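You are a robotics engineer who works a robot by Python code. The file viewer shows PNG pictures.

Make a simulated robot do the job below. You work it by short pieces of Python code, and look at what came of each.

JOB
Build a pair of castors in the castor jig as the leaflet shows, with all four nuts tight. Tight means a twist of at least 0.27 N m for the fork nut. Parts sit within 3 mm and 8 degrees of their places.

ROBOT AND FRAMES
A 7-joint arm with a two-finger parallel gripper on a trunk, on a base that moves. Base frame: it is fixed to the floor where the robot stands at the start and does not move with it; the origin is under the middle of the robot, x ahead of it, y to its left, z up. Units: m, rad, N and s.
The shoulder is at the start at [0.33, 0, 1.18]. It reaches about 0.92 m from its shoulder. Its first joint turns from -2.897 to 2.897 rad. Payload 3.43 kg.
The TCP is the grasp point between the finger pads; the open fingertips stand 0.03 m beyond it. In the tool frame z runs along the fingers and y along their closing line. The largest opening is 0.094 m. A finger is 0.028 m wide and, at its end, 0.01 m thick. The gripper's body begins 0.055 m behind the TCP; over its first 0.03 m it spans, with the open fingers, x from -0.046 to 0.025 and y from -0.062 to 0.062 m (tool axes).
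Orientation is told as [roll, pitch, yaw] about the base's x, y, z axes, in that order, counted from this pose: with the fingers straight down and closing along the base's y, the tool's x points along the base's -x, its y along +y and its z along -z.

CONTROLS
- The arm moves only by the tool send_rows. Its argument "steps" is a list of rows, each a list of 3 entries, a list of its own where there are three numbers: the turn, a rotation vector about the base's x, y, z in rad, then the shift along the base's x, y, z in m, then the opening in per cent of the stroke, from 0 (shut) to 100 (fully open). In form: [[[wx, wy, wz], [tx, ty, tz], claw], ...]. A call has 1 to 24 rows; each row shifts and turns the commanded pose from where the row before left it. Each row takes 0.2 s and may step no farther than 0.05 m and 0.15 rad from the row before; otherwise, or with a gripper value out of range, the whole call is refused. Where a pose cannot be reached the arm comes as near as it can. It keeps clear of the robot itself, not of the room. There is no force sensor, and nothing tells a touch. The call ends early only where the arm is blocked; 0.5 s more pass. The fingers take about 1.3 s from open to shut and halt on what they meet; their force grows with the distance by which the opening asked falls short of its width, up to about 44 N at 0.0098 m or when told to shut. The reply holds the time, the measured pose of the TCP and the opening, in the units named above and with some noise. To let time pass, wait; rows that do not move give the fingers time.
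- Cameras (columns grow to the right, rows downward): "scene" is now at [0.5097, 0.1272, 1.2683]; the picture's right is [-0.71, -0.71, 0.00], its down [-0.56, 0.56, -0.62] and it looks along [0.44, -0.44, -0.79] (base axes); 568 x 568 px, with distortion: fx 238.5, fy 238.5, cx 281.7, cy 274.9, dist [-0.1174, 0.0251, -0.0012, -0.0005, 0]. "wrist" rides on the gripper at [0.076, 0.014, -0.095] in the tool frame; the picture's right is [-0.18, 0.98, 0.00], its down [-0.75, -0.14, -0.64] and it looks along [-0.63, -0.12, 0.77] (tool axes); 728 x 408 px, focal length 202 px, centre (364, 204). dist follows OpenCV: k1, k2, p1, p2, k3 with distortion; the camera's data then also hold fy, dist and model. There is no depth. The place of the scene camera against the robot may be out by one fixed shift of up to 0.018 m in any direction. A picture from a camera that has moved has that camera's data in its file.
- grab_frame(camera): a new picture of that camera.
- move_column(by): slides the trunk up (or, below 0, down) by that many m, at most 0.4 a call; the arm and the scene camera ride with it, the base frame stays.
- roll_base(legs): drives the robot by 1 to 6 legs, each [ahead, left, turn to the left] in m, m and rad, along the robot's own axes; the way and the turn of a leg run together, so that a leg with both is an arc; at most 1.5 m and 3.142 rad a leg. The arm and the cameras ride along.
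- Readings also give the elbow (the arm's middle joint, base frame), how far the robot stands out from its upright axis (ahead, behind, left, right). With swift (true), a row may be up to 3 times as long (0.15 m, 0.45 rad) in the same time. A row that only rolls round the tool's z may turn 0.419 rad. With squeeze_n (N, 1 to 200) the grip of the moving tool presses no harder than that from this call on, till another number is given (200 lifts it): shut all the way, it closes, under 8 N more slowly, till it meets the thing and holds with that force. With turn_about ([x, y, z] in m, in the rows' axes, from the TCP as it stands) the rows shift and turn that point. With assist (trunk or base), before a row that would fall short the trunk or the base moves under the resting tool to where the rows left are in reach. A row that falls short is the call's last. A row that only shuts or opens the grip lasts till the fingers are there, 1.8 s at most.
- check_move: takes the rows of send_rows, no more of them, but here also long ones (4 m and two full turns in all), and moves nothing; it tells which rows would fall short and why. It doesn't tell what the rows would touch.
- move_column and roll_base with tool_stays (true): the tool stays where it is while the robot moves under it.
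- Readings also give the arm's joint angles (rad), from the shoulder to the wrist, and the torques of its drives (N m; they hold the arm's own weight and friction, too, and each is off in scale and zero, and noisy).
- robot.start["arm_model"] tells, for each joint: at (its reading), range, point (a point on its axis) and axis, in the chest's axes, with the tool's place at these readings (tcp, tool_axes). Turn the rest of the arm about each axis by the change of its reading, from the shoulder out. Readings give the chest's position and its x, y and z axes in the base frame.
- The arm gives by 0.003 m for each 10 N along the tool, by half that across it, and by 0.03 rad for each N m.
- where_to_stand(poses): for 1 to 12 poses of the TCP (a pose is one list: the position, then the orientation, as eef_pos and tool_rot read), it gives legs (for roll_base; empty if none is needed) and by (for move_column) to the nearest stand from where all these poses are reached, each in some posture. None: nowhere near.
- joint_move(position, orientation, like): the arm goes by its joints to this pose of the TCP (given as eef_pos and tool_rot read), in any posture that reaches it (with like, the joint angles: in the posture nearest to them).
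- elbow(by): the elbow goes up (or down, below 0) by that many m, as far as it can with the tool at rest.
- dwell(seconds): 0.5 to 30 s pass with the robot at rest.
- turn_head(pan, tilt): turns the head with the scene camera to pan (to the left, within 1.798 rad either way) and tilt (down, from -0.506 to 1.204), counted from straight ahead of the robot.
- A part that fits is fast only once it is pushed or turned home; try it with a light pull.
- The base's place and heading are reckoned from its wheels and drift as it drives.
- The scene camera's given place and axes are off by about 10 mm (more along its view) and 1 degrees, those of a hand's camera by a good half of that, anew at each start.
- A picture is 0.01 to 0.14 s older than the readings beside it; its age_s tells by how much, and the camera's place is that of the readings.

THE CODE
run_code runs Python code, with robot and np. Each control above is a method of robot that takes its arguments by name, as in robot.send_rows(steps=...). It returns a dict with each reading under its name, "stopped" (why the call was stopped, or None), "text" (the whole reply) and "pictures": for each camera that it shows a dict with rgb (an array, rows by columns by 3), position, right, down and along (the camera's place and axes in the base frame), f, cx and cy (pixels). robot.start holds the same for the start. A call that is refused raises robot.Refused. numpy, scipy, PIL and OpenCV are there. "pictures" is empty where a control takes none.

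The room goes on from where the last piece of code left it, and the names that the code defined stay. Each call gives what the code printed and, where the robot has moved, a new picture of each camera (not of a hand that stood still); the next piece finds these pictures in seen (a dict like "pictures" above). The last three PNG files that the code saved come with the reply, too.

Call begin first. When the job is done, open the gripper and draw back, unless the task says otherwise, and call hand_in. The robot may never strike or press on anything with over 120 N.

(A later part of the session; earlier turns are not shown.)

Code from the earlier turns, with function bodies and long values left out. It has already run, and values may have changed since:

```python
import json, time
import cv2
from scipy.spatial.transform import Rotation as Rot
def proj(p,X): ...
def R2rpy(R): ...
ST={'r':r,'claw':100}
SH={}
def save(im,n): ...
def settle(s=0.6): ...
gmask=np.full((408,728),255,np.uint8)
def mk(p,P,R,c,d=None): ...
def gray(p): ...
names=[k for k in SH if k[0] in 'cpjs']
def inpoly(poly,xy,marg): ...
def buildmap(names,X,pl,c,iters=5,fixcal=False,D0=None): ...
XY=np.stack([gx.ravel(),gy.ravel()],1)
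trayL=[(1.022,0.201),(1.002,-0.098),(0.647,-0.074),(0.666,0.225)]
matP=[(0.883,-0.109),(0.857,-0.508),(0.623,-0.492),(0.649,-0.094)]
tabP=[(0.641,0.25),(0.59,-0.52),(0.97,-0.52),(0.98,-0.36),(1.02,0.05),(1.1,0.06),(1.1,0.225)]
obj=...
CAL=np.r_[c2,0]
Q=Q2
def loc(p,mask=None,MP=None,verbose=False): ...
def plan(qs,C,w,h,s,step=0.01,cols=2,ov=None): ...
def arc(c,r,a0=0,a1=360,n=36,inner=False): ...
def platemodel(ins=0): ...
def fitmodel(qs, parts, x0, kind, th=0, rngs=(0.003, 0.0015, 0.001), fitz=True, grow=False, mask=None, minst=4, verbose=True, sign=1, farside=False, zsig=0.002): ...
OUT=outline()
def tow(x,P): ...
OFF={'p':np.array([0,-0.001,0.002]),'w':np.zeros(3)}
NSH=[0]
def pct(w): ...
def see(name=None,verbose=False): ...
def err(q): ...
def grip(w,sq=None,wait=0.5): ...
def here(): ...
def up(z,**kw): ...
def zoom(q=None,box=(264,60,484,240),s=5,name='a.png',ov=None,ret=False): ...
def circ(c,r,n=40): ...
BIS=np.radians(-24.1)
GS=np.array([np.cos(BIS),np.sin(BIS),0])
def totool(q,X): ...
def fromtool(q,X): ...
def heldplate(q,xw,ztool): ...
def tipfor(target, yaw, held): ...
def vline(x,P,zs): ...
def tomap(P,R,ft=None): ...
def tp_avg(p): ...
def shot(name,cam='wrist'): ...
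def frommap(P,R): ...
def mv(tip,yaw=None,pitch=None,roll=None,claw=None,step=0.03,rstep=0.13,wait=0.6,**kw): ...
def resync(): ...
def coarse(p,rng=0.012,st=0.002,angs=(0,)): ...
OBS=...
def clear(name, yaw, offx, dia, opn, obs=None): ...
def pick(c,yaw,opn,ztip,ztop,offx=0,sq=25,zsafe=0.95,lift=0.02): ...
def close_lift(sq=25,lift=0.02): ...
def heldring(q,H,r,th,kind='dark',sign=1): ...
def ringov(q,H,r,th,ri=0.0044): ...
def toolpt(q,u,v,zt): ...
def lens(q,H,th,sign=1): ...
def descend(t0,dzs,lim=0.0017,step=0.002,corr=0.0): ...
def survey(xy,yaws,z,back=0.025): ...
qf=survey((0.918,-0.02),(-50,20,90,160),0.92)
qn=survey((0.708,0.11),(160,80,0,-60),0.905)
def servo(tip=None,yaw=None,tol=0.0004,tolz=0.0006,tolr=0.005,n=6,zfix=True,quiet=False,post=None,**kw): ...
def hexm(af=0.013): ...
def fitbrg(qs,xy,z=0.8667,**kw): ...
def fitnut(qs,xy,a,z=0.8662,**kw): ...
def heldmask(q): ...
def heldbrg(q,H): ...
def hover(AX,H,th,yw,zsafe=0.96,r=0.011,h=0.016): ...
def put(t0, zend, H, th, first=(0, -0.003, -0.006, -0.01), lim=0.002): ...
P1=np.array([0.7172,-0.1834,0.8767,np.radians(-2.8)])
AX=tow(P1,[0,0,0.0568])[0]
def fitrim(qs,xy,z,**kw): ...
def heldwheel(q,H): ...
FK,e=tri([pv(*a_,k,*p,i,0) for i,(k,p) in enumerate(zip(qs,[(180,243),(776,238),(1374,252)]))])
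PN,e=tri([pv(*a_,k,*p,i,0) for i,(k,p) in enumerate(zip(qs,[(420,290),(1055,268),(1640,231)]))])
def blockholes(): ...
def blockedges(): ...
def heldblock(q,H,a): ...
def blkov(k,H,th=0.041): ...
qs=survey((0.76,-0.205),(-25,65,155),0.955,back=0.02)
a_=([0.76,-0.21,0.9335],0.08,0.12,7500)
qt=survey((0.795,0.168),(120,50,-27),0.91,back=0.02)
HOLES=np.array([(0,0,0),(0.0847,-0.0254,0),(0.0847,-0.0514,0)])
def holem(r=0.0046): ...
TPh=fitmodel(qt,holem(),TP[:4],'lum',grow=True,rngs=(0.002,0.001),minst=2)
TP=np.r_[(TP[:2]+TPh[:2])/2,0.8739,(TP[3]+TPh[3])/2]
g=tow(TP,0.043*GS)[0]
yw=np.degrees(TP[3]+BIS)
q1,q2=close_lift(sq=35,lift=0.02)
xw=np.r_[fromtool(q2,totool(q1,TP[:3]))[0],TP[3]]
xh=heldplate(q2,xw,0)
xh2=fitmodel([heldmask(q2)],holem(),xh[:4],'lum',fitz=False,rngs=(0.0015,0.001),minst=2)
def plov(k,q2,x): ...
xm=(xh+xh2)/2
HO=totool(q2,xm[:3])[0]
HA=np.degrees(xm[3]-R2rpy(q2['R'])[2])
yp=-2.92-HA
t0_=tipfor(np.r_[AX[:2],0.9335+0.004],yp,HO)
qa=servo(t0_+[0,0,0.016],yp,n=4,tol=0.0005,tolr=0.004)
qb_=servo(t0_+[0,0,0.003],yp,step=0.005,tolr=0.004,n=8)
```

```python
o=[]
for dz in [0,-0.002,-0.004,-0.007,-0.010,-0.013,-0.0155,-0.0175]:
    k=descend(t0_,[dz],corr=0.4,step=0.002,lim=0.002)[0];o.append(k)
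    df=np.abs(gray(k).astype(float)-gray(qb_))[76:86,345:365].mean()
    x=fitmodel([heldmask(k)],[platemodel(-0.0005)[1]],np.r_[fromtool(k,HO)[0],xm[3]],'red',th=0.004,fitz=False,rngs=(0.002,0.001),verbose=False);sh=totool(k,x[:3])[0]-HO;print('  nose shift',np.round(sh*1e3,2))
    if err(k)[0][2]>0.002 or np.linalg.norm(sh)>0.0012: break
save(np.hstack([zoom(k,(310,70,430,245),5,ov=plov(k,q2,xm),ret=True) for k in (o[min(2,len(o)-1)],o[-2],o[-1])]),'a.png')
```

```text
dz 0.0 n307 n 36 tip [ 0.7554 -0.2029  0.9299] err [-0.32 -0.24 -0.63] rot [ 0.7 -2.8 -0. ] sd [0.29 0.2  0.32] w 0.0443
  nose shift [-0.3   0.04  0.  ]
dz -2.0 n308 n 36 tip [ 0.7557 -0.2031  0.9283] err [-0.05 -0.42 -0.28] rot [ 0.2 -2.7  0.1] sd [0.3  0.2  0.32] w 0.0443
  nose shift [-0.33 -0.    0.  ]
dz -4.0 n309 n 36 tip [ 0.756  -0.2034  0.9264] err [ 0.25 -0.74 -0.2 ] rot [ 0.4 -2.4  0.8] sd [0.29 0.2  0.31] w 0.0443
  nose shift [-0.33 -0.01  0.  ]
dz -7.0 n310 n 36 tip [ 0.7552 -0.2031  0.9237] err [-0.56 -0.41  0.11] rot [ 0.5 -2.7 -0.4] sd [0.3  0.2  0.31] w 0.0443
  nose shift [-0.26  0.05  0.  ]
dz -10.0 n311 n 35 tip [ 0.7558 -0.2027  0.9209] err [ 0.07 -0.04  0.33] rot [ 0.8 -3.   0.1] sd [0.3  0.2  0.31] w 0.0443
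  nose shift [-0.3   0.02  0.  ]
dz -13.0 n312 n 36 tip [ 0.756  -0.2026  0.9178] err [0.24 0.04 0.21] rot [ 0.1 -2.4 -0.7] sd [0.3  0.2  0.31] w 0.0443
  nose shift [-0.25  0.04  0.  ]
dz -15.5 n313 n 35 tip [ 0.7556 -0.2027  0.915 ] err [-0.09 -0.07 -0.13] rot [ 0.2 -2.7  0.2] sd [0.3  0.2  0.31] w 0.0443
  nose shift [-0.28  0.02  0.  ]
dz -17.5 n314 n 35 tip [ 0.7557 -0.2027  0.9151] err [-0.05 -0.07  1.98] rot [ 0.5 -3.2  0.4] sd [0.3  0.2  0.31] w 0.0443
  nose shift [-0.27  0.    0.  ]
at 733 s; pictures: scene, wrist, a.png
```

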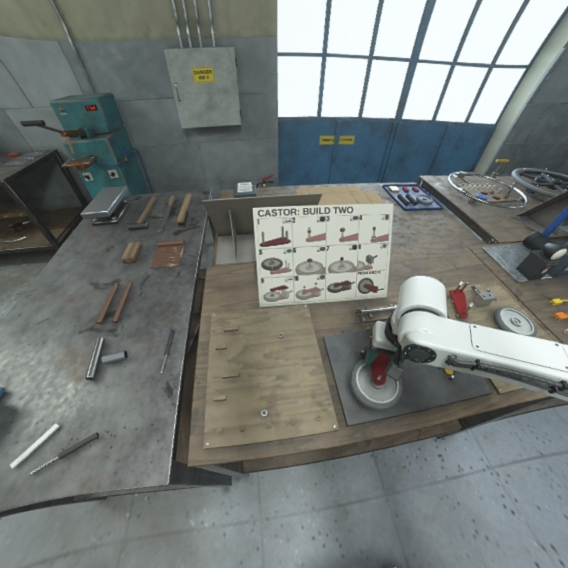

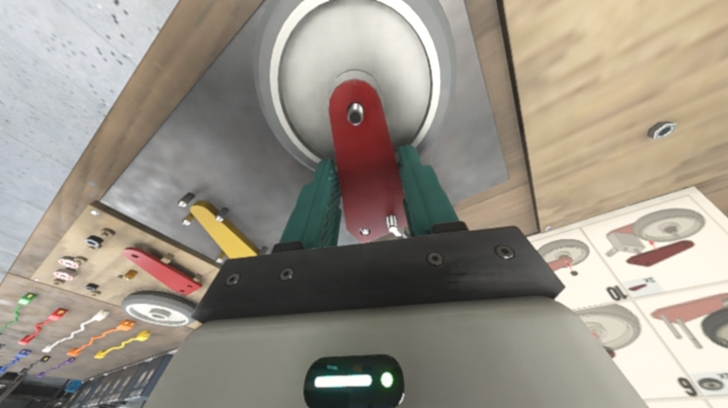

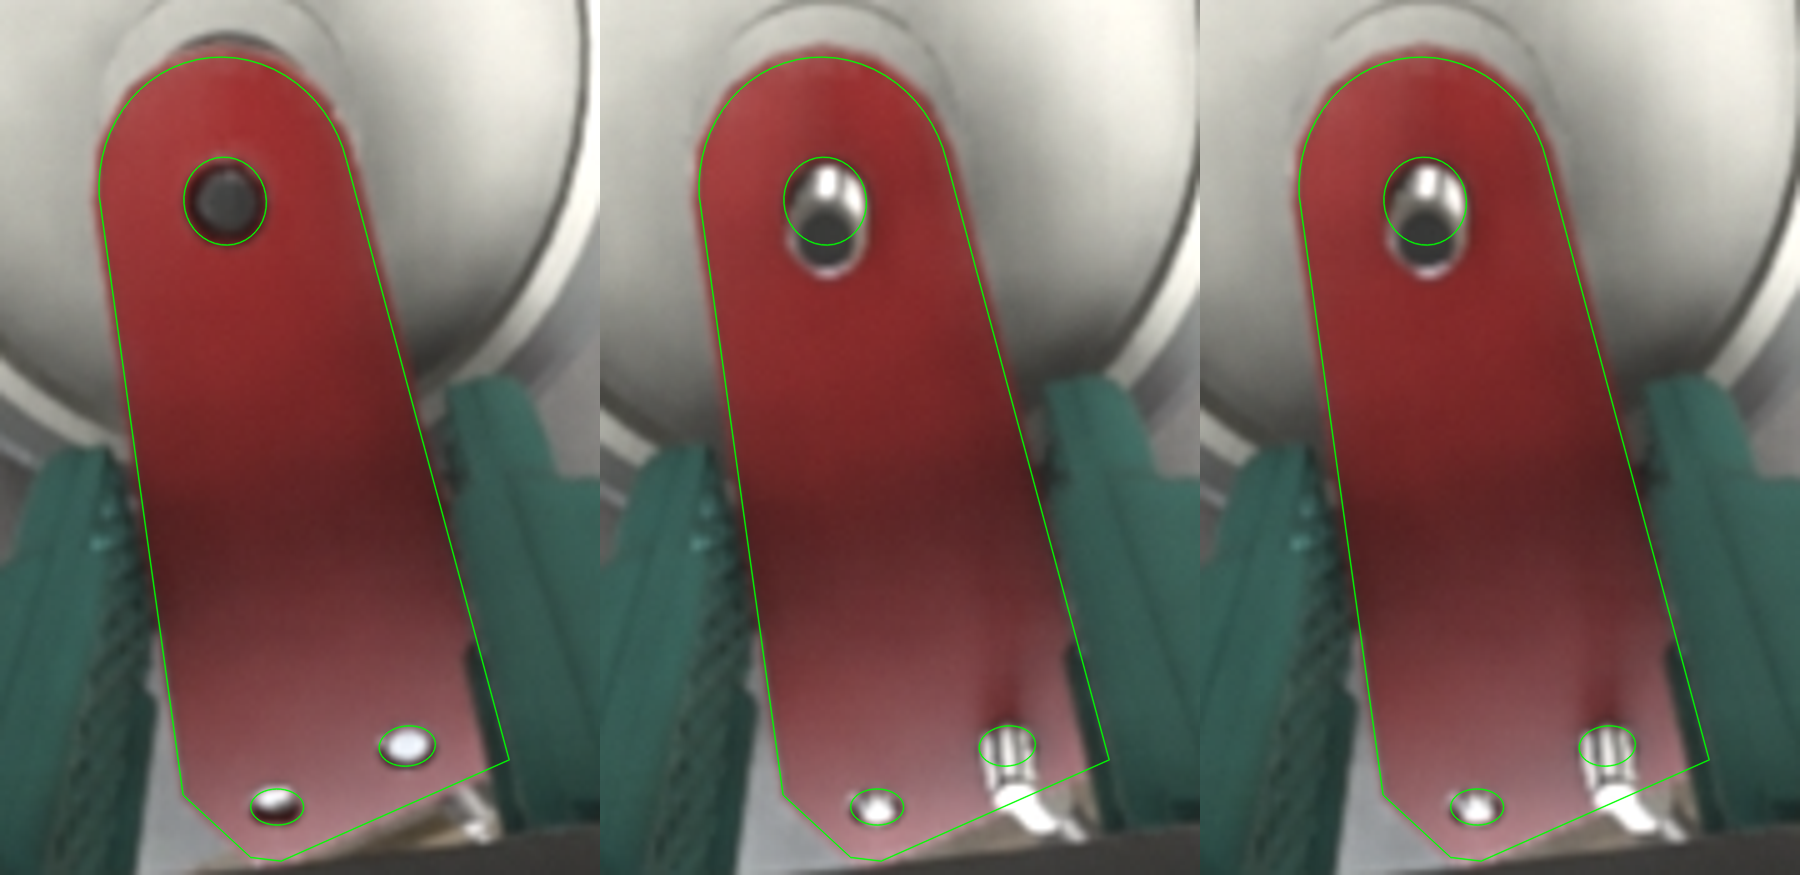

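```python
mv(t0_+[0,0,-0.0157]);grip(0.062);qa=see();up(0.96,step=0.015);qc=see()
for k in ('SB','blk1','blk2','blk3'): OBS.pop(k,None)
for y in (-80.7,-20.7,39.3,99.3,159.3): print(y,clear('nut1',y,0,0.013,0.025))
save(np.hstack([zoom(k,(300,40,440,245),5,ret=True) for k in (qa,qc)]),'b.png')
```

```text
grip 0.0622
-80.7 (-0.0026, 'pegD')
-20.7 (0.0018, 'pegD')
39.3 (0.0038, 'pegD')
99.3 (-0.0026, 'pegD')
159.3 (0.0018, 'pegD')
at 738 s; pictures: scene, wrist, b.png
```

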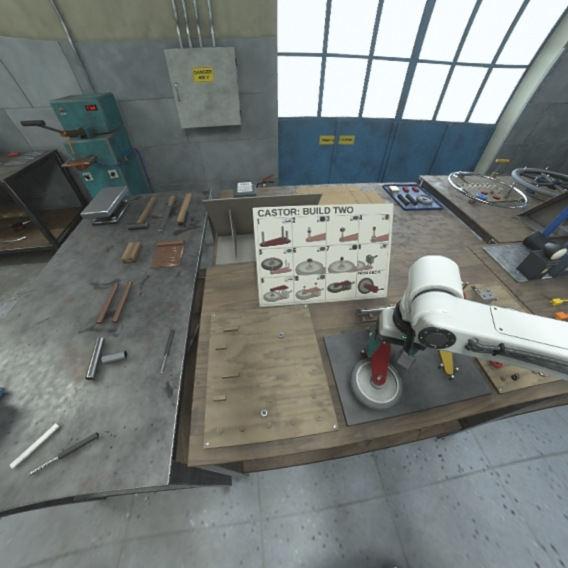

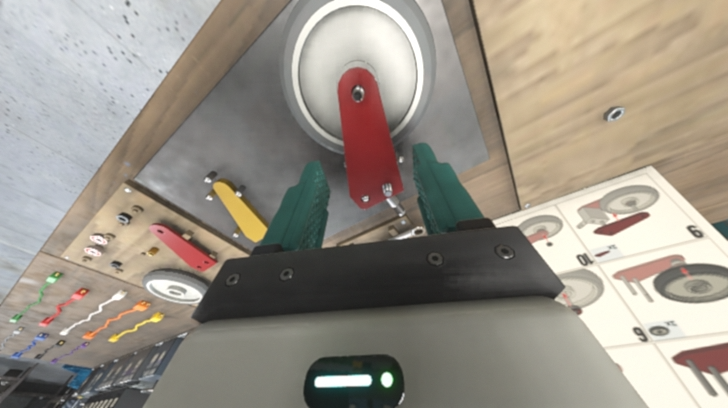

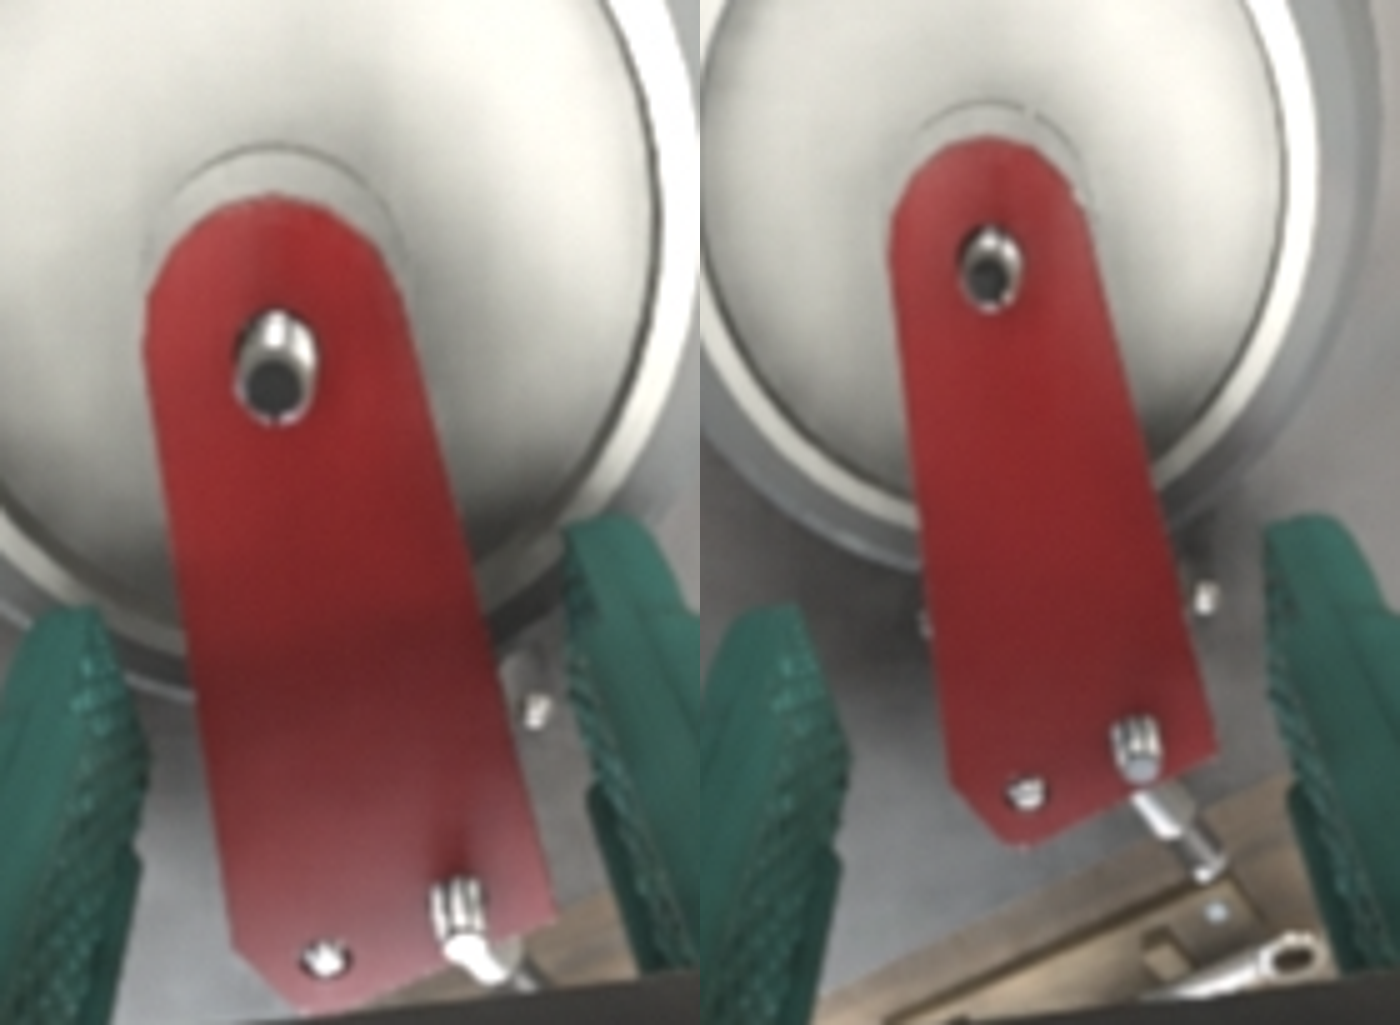

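```python
grip(0.094)
ex=survey((0.76,-0.2),(-70,-20,30,80,130,180,220),0.96,back=0.0)
ex+=survey((0.76,-0.33),(200,120,40,-40),0.96,back=0.0)
ex+=survey((0.80,0.03),(-40,40,120,200),0.96,back=0.0)
print(ST['r']['joint angles'],ST['r']['elbow'])
def cyl(c,r,z0,z1): return np.vstack([circ([c[0],c[1],z],r,24) for z in (z0,z1)])
def castor(P): return [cyl(P,0.062,0.862,0.912),cyl(P,0.016,0.9,0.945),np.vstack([tow(np.r_[P[:2],z,P[3]],[(0.03,0.012,0),(0.105,-0.005,0),(0.105,-0.068,0),(0.03,-0.05,0)]) for z in (0.862,0.935)]),np.vstack([tow(np.r_[P[:2],z,P[3]],[(0.09,-0.028,0),(0.152,-0.028,0),(0.152,-0.048,0),(0.09,-0.048,0)]) for z in (0.888,0.905)])]
def bodymask(q,bodies,base=None):
    m=(gmask if base is None else base).copy()
    for b in bodies:
        ok=(b-q['position'])@q['along']>0.02
        if ok.sum()<3: continue
        uv=np.clip(proj(q,b[ok]),-3000,3000);cv2.fillConvexPoly(m,cv2.convexHull(np.round(uv).astype(np.int32)),0)
    return m
use=list(names)+['n%d'%i for i in (30,31,32,34,35,36,37,38,73,74,75,76,77,78,79,80,137,138,139,140,141,142,185,186,187,246,247,248,249,250,251,283,284,285,286,287,288)]+[k['name'] for k in ex]
for k in use:
    if k[0]=='n' and int(k[1:])>=185: SH[k]['mask']=bodymask(Q[k],castor(P1))
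no=np.zeros(len(XY),bool)
for o in obj[3:]: no|=inpoly(o,XY,-0.018)
for x,y,r_ in [(0.695,0.191,0.02),(0.692,0.14,0.02),(0.688,0.079,0.02),(0.684,0.025,0.02),(0.68,-0.037,0.02),(0.73,-0.039,0.02),(0.74,0.066,0.015),(0.908,0.007,0.02),(0.714,0.087,0.02)]:
    no|=np.hypot(XY[:,0]-x,XY[:,1]-y)<r_
for o in obj[:2]: no|=inpoly(o,XY,-0.012)
a=inpoly(trayL,XY,0.013);b=inpoly(matP,XY,0.013);t=inpoly(tabP,XY,0.012)&~inpoly(trayL,XY,-0.017)&~inpoly(matP,XY,-0.017)&~inpoly([(0.96,-0.22),(0.95,-0.43),(0.89,-0.43),(0.9,-0.22)],XY,-0.015)
X0=np.vstack([np.c_[XY[m&~no],np.full((m&~no).sum(),z)] for m,z in [(a,0.8595),(t,0.8496),(b,0.8618)]]);pl0=np.concatenate([np.full((m&~no).sum(),j) for j,m in enumerate([a,t,b])])
for k in use:
    if k[0]!='n' or int(k[1:])<150: SH[k]['mask']=bodymask(Q[k],[cyl((0.8103,0.013),0.062,0.86,0.886),cyl((0.93,0.057),0.03,0.86,0.902)])
D0=np.array([np.r_[Q[k]['tcp']-tp_avg(SH[k])[0],Rot.from_matrix(Q[k]['R']@tp_avg(SH[k])[1].T).as_rotvec()] for k in use])
t_=time.time();MAP2,c3,D,Q3,X1=buildmap(use,X0,pl0,CAL,iters=5,D0=D0);print(time.time()-t_,len(X0),len(use))
print(np.round(np.mean([Q3[k]['tcp']-Q[k]['tcp'] for k in use],0)*1e3,2),np.round(np.std([Q3[k]['tcp']-Q[k]['tcp'] for k in use],0)*1e3,2))
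```

```text
grip 0.094
 n317 n 47 tip [ 0.76   -0.2006  0.9602] err [-0.02 -0.6   0.17] rot [-2.1  1.6 -2.1] sd [0.23 0.18 0.29] w 0.094
 n318 n 33 tip [ 0.7601 -0.2009  0.9605] err [ 0.1  -0.9   0.53] rot [-5.  -3.7 -1.9] sd [0.23 0.2  0.27] w 0.094
 n319 n 73 tip [ 0.7599 -0.1992  0.9601] err [-0.14  0.78  0.07] rot [-2.6 -5.5 -1.5] sd [0.15 0.16 0.14] w 0.094
 n320 n 22 tip [ 0.7598 -0.1992  0.9603] err [-0.25  0.76  0.29] rot [ 1.8 -1.9 -1.8] sd [0.19 0.24 0.26] w 0.094
 n321 n 80 tip [ 0.7601 -0.2     0.9602] err [0.11 0.02 0.18] rot [ 1.1  0.2 -2.3] sd [0.14 0.17 0.17] w 0.094
 n322 n 51 tip [ 0.7595 -0.2014  0.9605] err [-0.46 -1.38  0.51] rot [-0.6  1.9 -2.9] sd [0.16 0.19 0.2 ] w 0.094
 n323 n 18 tip [ 0.7599 -0.2007  0.9604] err [-0.08 -0.74  0.45] rot [-2.3  0.6 -4.7] sd [0.25 0.33 0.4 ] w 0.094
 n324 n 11 tip [ 0.7603 -0.3311  0.9605] err [ 0.31 -1.08  0.55] rot [ 1.1 -1.1  3.9] sd [0.27 0.42 0.39] w 0.094
 n325 n 31 tip [ 0.7598 -0.3299  0.9591] err [-0.21  0.14 -0.91] rot [ 5.1 -1.6 -0.9] sd [0.25 0.38 0.38] w 0.094
 n326 n 3 tip [ 0.7606 -0.3296  0.9598] err [ 0.64  0.41 -0.25] rot [ 1.4 -4.3  0.5] sd [0.4  0.52 0.43] w 0.094
 n327 n 42 tip [ 0.7606 -0.3302  0.9595] err [ 0.63 -0.25 -0.47] rot [-1.6  0.6 -0.3] sd [0.32 0.25 0.38] w 0.094
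 n328 n 81 tip [0.8011 0.0299 0.9598] err [ 1.08 -0.1  -0.23] rot [-1.7  0.2 -0.3] sd [0.09 0.14 0.09] w 0.094
 n329 n 104 tip [0.8003 0.0301 0.9596] err [ 0.27  0.07 -0.43] rot [-0.8 -0.5 -2.1] sd [0.11 0.13 0.11] w 0.094
 n330 n 72 tip [0.7995 0.0301 0.9595] err [-0.52  0.08 -0.52] rot [ 0.8  2.7 -3.7] sd [0.12 0.14 0.12] w 0.094
 n331 n 73 tip [0.8002 0.0291 0.9601] err [ 0.2  -0.85  0.05] rot [ 3.2 -0.1 -2.3] sd [0.13 0.14 0.13] w 0.094
[0.473, 1.679, -2.166, 2.023, 1.395, -0.988, -1.918] [0.6992, -0.2423, 1.3819]
0 good 462 [280 107  75] err 0.00019 c [-2.49 -2.91 -0.59 -1.11 -2.35 -3.13  0.41] z [np.float64(0.8598), np.float64(0.8498), np.float64(0.8619)] [0.42 0.4  0.44 0.33 0.31 0.4 ]
1 good 466 [282 108  76] err 0.00017 c [-2.49 -2.92 -0.71 -1.09 -2.3  -3.15  0.43] z [np.float64(0.8599), np.float64(0.8499), np.float64(0.862)] [0.42 0.41 0.44 0.34 0.32 0.42]
2 good 468 [282 108  78] err 0.00017 c [-2.5  -2.92 -0.76 -1.08 -2.29 -3.14  0.43] z [np.float64(0.8599), np.float64(0.85), np.float64(0.862)] [0.42 0.41 0.44 0.35 0.32 0.43]
3 good 469 [282 108  79] err 0.00016 c [-2.5  -2.92 -0.77 -1.07 -2.28 -3.14  0.42] z [np.float64(0.86), np.float64(0.85), np.float64(0.862)] [0.42 0.41 0.44 0.35 0.32 0.43]
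4 good 468 [282 108  78] err 0.00016 c [-2.49 -2.93 -0.78 -1.08 -2.28 -3.14  0.43] z [np.float64(0.86), np.float64(0.85), np.float64(0.862)] [0.42 0.41 0.44 0.35 0.32 0.43]
28.411596298217773 765 76
[ 0.16  0.1  -0.1 ] [0.09 0.12 0.12]
at 785 s; pictures: scene, wrist
```

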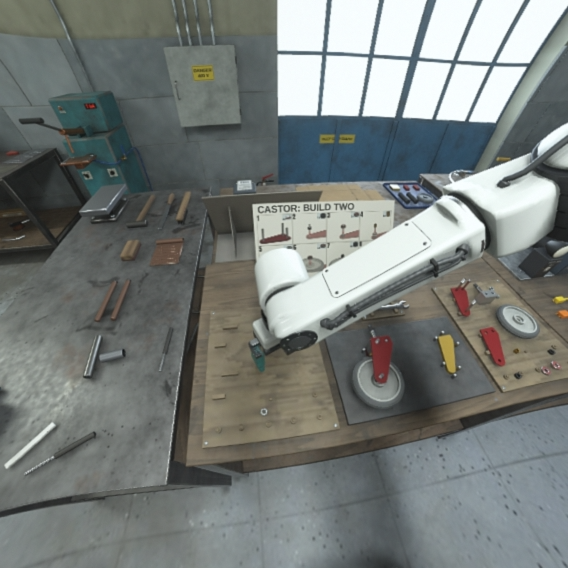

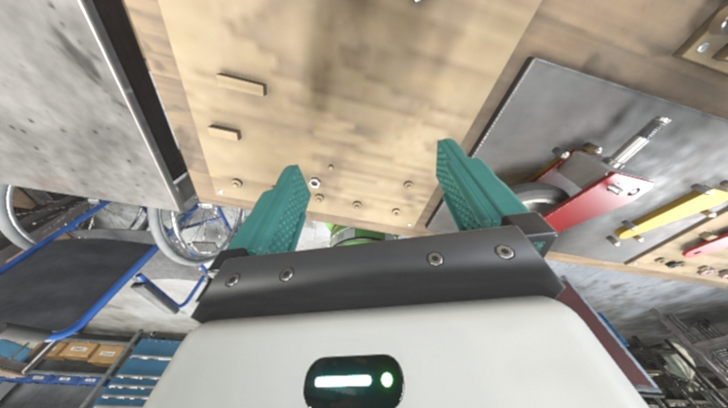

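```python
MAP=MAP2;CAL=np.r_[c3,0];Q.update(Q3)
bmask=np.full((408,728),255,np.uint8);cv2.fillPoly(bmask,[np.array([(140,408),(185,310),(205,258),(305,243),(450,226),(530,205),(565,230),(570,290),(665,408)])],0)
def fingermask(w):
    q=mk(SH['c0'],np.zeros(3),np.eye(3),CAL);bs=[]
    for sg in (-1,1):
        bs.append(np.array([(x,sg*(w/2+y),z) for x in (-0.016,0.016) for y,z in ((-0.002,0.032),(0.012,0.032),(0.02,0.0),(0.028,-0.05),(-0.003,-0.05))]))
    return bodymask(q,bs,bmask)
BODIES=castor(P1);HELD=[]
def see(name=None,verbose=False):
    NSH[0]+=1;name=name or 'n%d'%NSH[0];p=shot(name)
    q0=mk(p,*tp_avg(p),CAL);m=bodymask(q0,BODIES+[fromtool(q0,b) for b in HELD],fingermask(p['w']));p['mask']=m
    q=loc(p,mask=m,verbose=verbose);q['name']=name;Q[name]=q;ST['q']=q;return q
qs=[Q[k['name']] for k in ex[:7]]
T1=fitmodel(qs,platemodel(-0.0003),[*AX[:2],0.922,P1[3]],'red',th=0.004,grow=True)
save(plan(qs[:6],[*AX[:2],0.934],0.03,0.03,10000,step=0.005,cols=6,ov=[circ(AX,0.003)]),'a.png')
save(plan(qs[:6],[*FK[:2],0.934],0.03,0.03,10000,step=0.005,cols=6,ov=[circ(FK,0.003)]),'b.png')
N1=fitnut([Q[k['name']] for k in qn],(0.714,0.0853),9);N2=fitnut([Q[k['name']] for k in qf],(0.9063,0.0078),29)
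```

```text
fit [ 0.7175 -0.183   0.9232] ang -3.19 grow -0.14 n 862 med 0.18 parts [-0.09, 0.1, -0.01, -0.11, 0.1]
fit [0.7141 0.0854 0.8661] ang 9.25 grow 0.02 n 336 med 0.11 parts [0.05, 0.1, 0.11, 0.01, 0.11, 0.0, -0.09]
fit [0.9065 0.0082 0.8661] ang 28.62 grow 0.06 n 336 med 0.10 parts [0.0, 0.01, -0.04, 0.01, 0.31, 0.0, -0.09]
at 785 s; pictures: a.png, b.png
```

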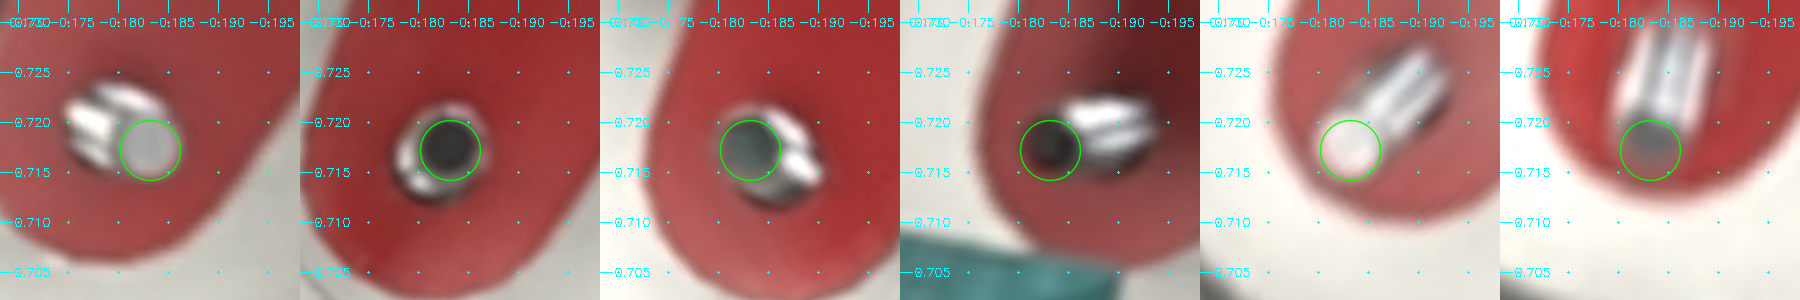

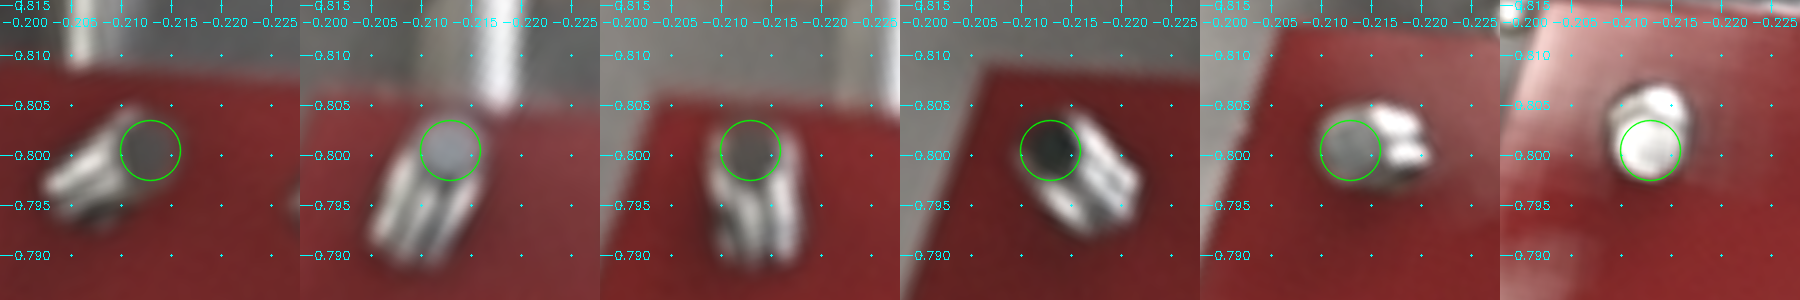

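```python
AX=np.array([0.7175,-0.1831,0.934]);FK=np.array([0.8008,-0.2128,0.934])
mv([0.88,0.01,0.94],60,wait=0)
q0=pick(N2,-1.4,0.025,0.8613,0.8662,zsafe=0.92)
q1,q2=close_lift(sq=30)
def heldnut(q,H,a=30,verbose=True):
    x=fitmodel([heldmask(q)],hexm()+[arc((0,0),0.004,inner=True)],np.r_[fromtool(q,H)[0],R2rpy(q['R'])[2]+np.radians(a)],'blue',fitz=False,rngs=(0.0015,0.001),minst=1.5,verbose=verbose);return totool(q,x[:3])[0],np.degrees(x[3]-R2rpy(q['R'])[2])
HEX=np.array([0.013/np.sqrt(3)*np.array([np.cos(a),np.sin(a),0]) for a in np.radians(np.arange(0,360,60))])
def nutov(k,H): return [fromtool(k,H+HEX),fromtool(k,H+HEX+[0,0,0.0062]),fromtool(k,circ(H,0.004))]
H=totool(q1,N2[:3])[0];print(H);print(heldnut(q2,H))
save(np.hstack([zoom(k,(340,140,400,200),10,ov=nutov(k,H),ret=True) for k in (q0,q1,q2)]),'a.png')
```

```text
servo1 n333 n 135 tip [0.9069 0.0085 0.886 ] err [ 0.43  0.25 -0.23] rot [-1.4 -0.9  3.8] sd [0.06 0.09 0.08] w 0.0248
servo1 n335 n 122 tip [0.9065 0.0081 0.8705] err [ 0.06 -0.08  0.28] rot [-1.5 -0.4  3.5] sd [0.05 0.09 0.08] w 0.0248
servo1 n337 n 120 tip [0.9064 0.0085 0.861 ] err [-0.09  0.27 -0.27] rot [-1.8 -0.4  3.3] sd [0.05 0.09 0.08] w 0.0248
grip 0.0123
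shut n338 n 122 tip [0.9066 0.0087 0.8612] err [ 0.1   0.5  -0.08] rot [-0.9  0.3 -4.4] sd [0.05 0.09 0.08] w 0.0123
lifted n339 n 130 tip [0.907  0.0078 0.8811] err [ 0.52 -0.37 -0.23] rot [-1.2 -0.3 -4.7] sd [0.06 0.09 0.08] w 0.0123
[ 0.0001 -0.0005  0.0251]
fit [0.9066 0.0073 0.886 ] ang 27.39 grow 0.00 n 43 med 0.08 parts [None, 0.34, -0.01, None, 0.28, 0.11, 0.03]
(array([ 0.0004, -0.0006,  0.0251]), np.float64(29.056549387428777))
at 805 s; pictures: scene, wrist, a.png
```

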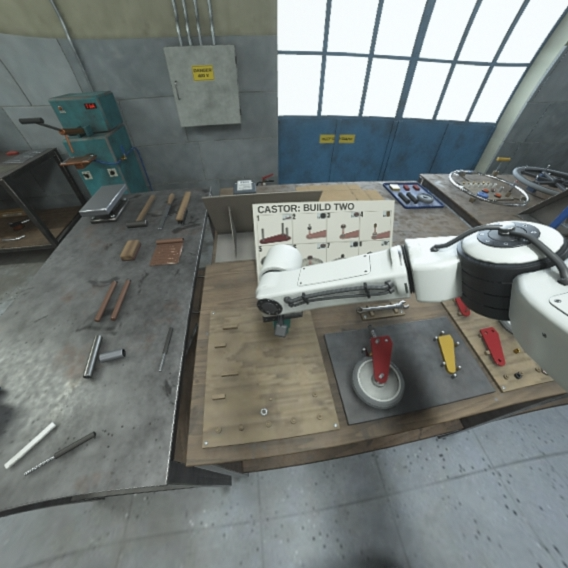

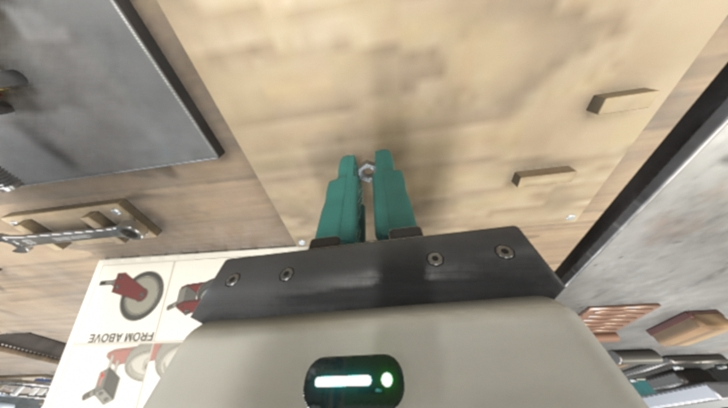

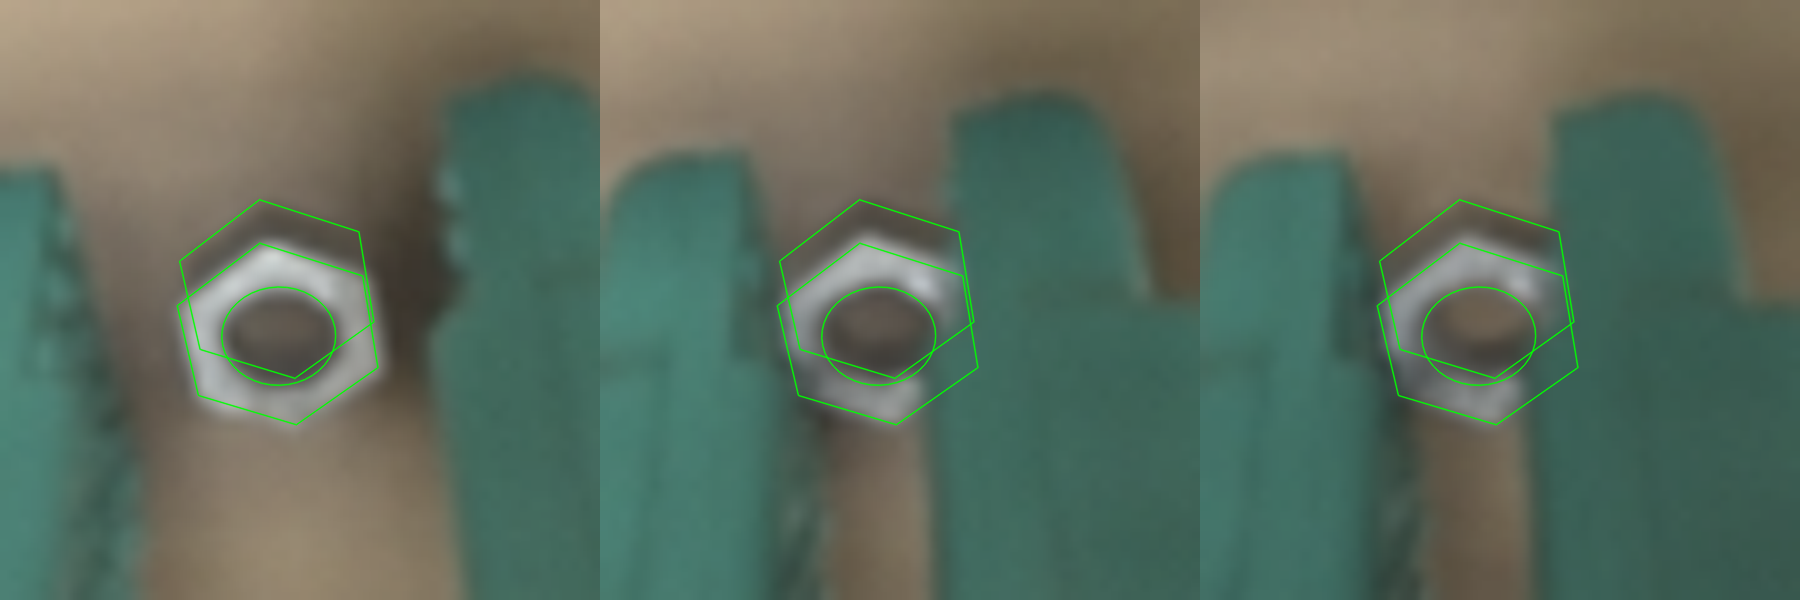

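```python
H=np.array([0.0003,-0.0005,0.0251]);NT=0.0062
up(0.96,wait=0)
mv(np.r_[FK[:2],0.96],220)
def tq(n=4):
    v=[]
    for i in range(n): v.append(settle(0.5)['joint torques'][6])
    return float(np.mean(v))
print('after ccw',tq(),ST['r']['joint angles'])
mv(here(),210);print('after cw',tq(),ST['r']['joint angles'])
t0_=hover(FK,H,NT,210,r=0.0065,h=0.014)
```

```text
after ccw -0.28250000000000003 [0.934, 1.749, -2.279, 2.018, 1.414, -0.859, -2.758]
after cw -0.2575 [0.939, 1.742, -2.276, 2.018, 1.412, -0.864, -2.594]
servo1 n341 n 95 tip [ 0.8007 -0.2134  0.9499] err [-0.08  0.01  0.58] rot [-0.1  1.8  2.6] sd [0.11 0.16 0.15] w 0.0123
servo5 n347 n 89 tip [ 0.8006 -0.214   0.9381] err [-0.15 -0.57 -0.21] rot [0.5 1.8 2.3] sd [0.1  0.16 0.14] w 0.0123
at 829 s; pictures: scene, wrist, a.png
```

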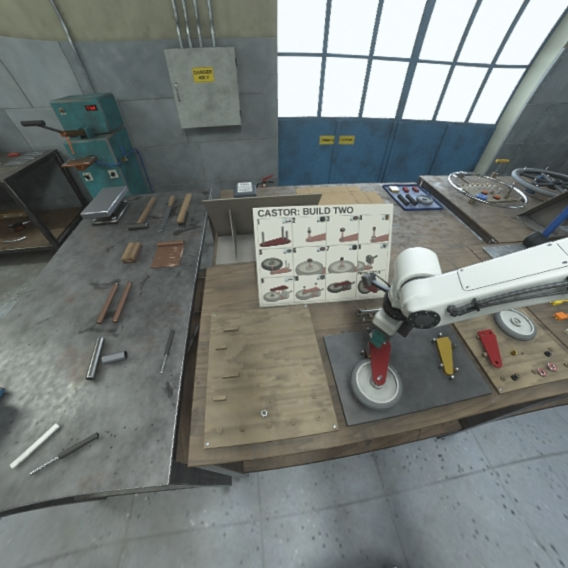

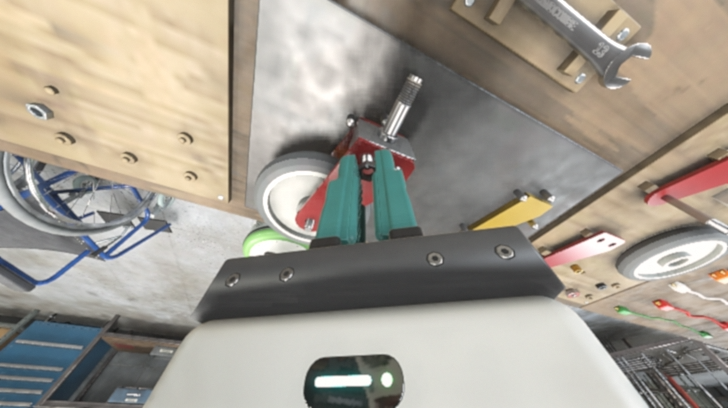

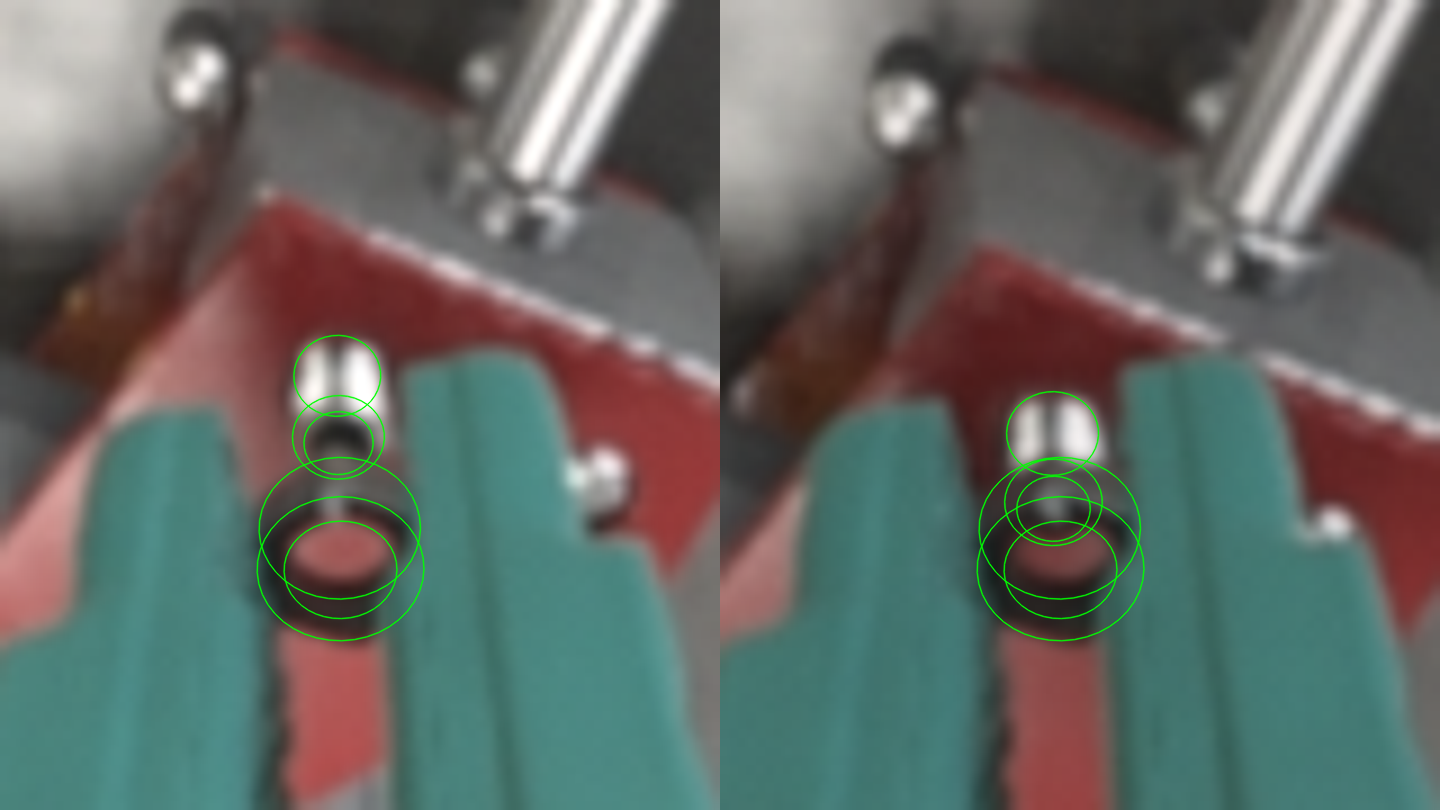

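```python
q=servo(t0_+[0,0,0.0012],210,tol=0.0003,n=6)
o=descend(t0_,[0,-0.001,-0.002,-0.003,-0.004],lim=0.0016,step=0.001)
print(t0_)
save(np.hstack([zoom(k,(340,135,400,200),10,ov=nutov(k,H)+[circ(FK,0.003)],ret=True) for k in (q,o[-2],o[-1])]),'a.png')
```

```text
servo5 n353 n 88 tip [ 0.8014 -0.2129  0.9363] err [ 0.57  0.49 -0.16] rot [0.1 2.6 2.9] sd [0.1  0.17 0.15] w 0.0123
dz 0.0 n354 n 90 tip [ 0.8016 -0.213   0.936 ] err [0.76 0.41 0.67] rot [0.  2.6 2.9] sd [0.1  0.16 0.14] w 0.0123
dz -1.0 n355 n 89 tip [ 0.8016 -0.2131  0.9345] err [0.79 0.28 0.19] rot [1.  2.1 2.7] sd [0.1  0.16 0.14] w 0.0123
dz -2.0 n356 n 88 tip [ 0.8011 -0.2131  0.9329] err [ 0.34  0.33 -0.4 ] rot [0.7 1.8 2.6] sd [0.1  0.16 0.14] w 0.0123
dz -3.0 n357 n 89 tip [ 0.8013 -0.213   0.9325] err [0.54 0.34 0.17] rot [0.6 1.9 2.7] sd [0.1  0.16 0.14] w 0.0123
dz -4.0 n358 n 87 tip [ 0.8015 -0.2131  0.9309] err [ 0.75  0.29 -0.42] rot [0.9 2.1 2.7] sd [0.1  0.16 0.15] w 0.0123
[ 0.8008 -0.2134  0.9353]
at 841 s; pictures: scene, wrist, a.png
```

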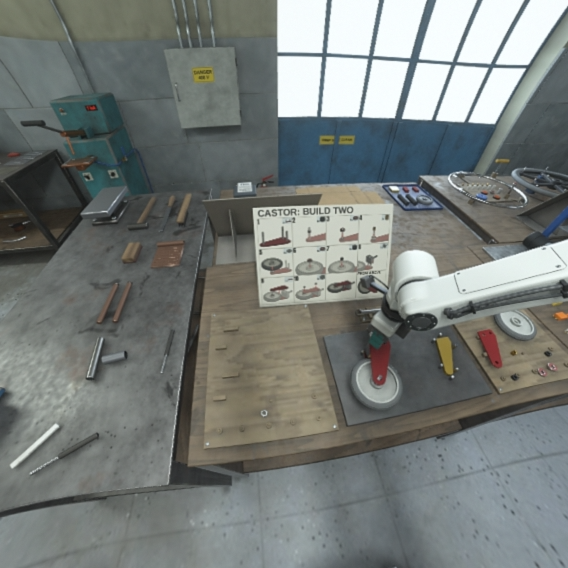

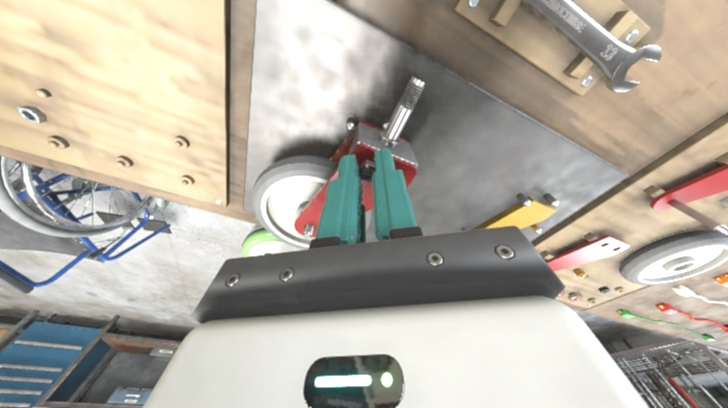

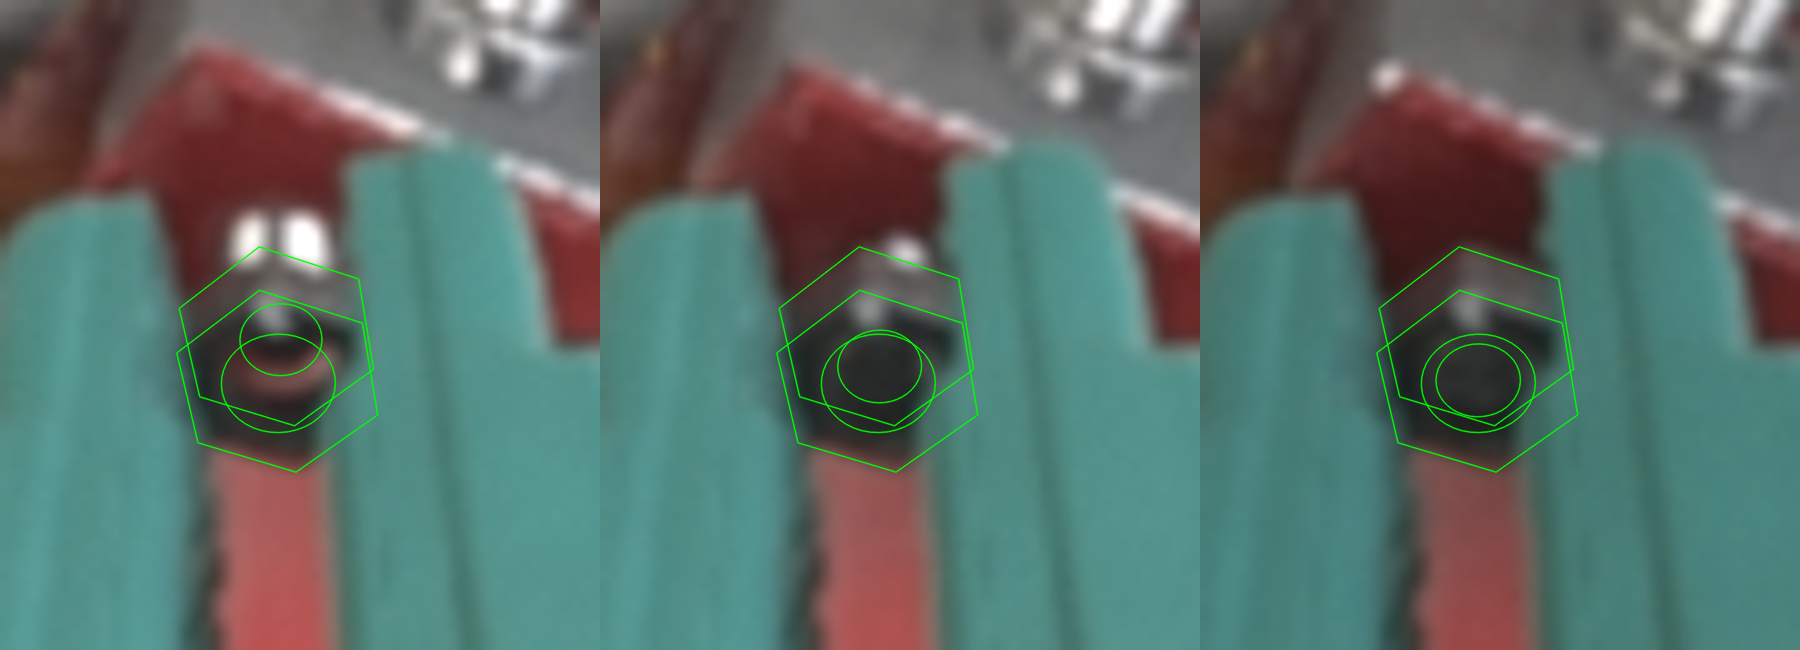

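```python
OFF['p'][:2]+=[0.0005,0.0002]
o=descend(t0_,[-0.005,-0.006,-0.007,-0.008,-0.009,-0.010],lim=0.0014,step=0.001)
save(np.hstack([zoom(k,(340,135,400,200),10,ov=nutov(k,H)+[circ(FK,0.003)],ret=True) for k in (o[0],o[-1])]),'a.png')
```

```text
dz -5.0 n359 n 88 tip [ 0.8009 -0.2129  0.9298] err [ 0.12  0.52 -0.48] rot [0.3 2.3 2.6] sd [0.1  0.17 0.14] w 0.0123
dz -6.0 n360 n 86 tip [ 0.801  -0.213   0.9298] err [0.17 0.4  0.51] rot [0.6 2.5 2.6] sd [0.1  0.16 0.15] w 0.0123
dz -7.0 n361 n 88 tip [ 0.801  -0.213   0.9298] err [0.23 0.43 1.49] rot [0.4 2.6 2.8] sd [0.1  0.16 0.14] w 0.0123
LAG
at 845 s; pictures: scene, wrist, a.png
```

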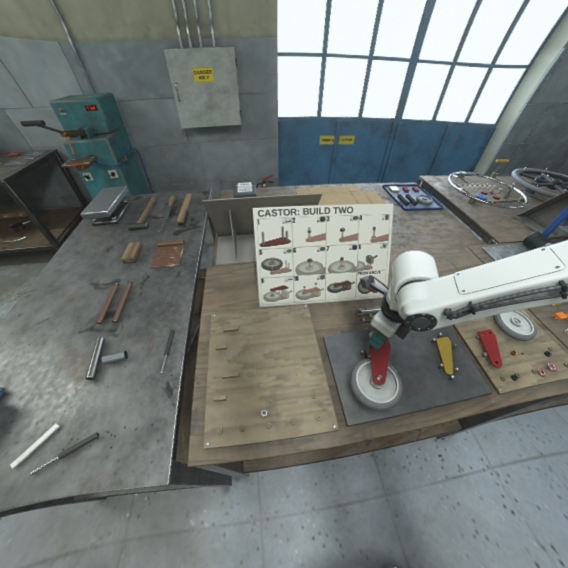

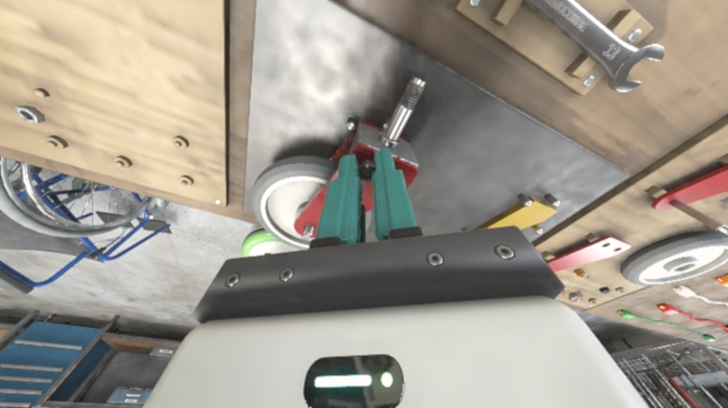

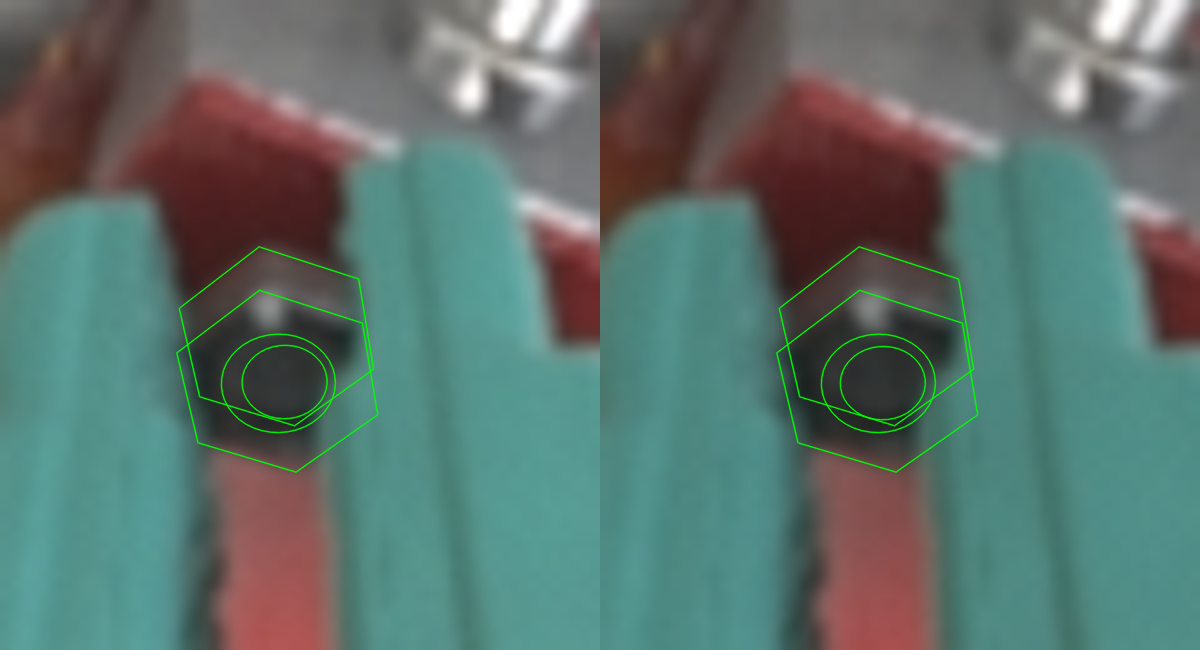

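```python
TQ0=-0.27
def twist(stud,H,yaws,push=0.0015,tlim=0.15,z=None,rstep=0.13,corr=0.4):
    z=ST['q']['tip'][2] if z is None else z
    for y in yaws:
        t=tipfor(stud,y,H);t[2]=z-push
        mv(t,y,wait=0.5,rstep=rstep);T=ST['r']['joint torques'][6]-TQ0;q=see();e,w=err(q)
        print('yaw %.0f z %.4f err'%(y,q['tip'][2]),np.round(e*1e3,1),'rot',np.round(w*1e3,1),'T %.2f'%T,'w',ST['r']['gripper_width'],'n',q['n'],'q7',ST['r']['joint angles'][6])
        OFF['p'][:2]+=corr*e[:2]*(q['sd'][:2]<0.0004);z=q['tip'][2]
        if abs(T)>tlim or w[2]>0.02: print('TORQUE');return False
    return True
FK[1]+=0.0002
ok=twist(FK,H,[150,90,30,-30,-90])
q=ST['q'];zoom(q,(330,115,410,205),9,ov=nutov(q,H)+[circ(FK,0.003)])
```

```text
yaw 150 z 0.9295 err [ 0.1 -0.   1.3] rot [ 1.8 -2.9 -1.6] T 0.04 w 0.0123 n 184 q7 -1.574
yaw 90 z 0.9296 err [0.4 0.2 1.6] rot [-4.5 -1.9 -5.8] T -0.03 w 0.0123 n 44 q7 -0.572
yaw 30 z 0.9292 err [0.5 0.3 1. ] rot [-1.8 -4.1 -8.7] T 0.08 w 0.0123 n 132 q7 0.415
yaw -30 z 0.9289 err [0.3 0.2 1.2] rot [-6.7 -4.6 -1.6] T 0.11 w 0.0123 n 123 q7 1.381
yaw -90 z 0.9290 err [0.  0.3 1.6] rot [-2.4 -0.2 -3.3] T 0.01 w 0.0123 n 26 q7 2.307
at 858 s; pictures: scene, wrist, a.png
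```

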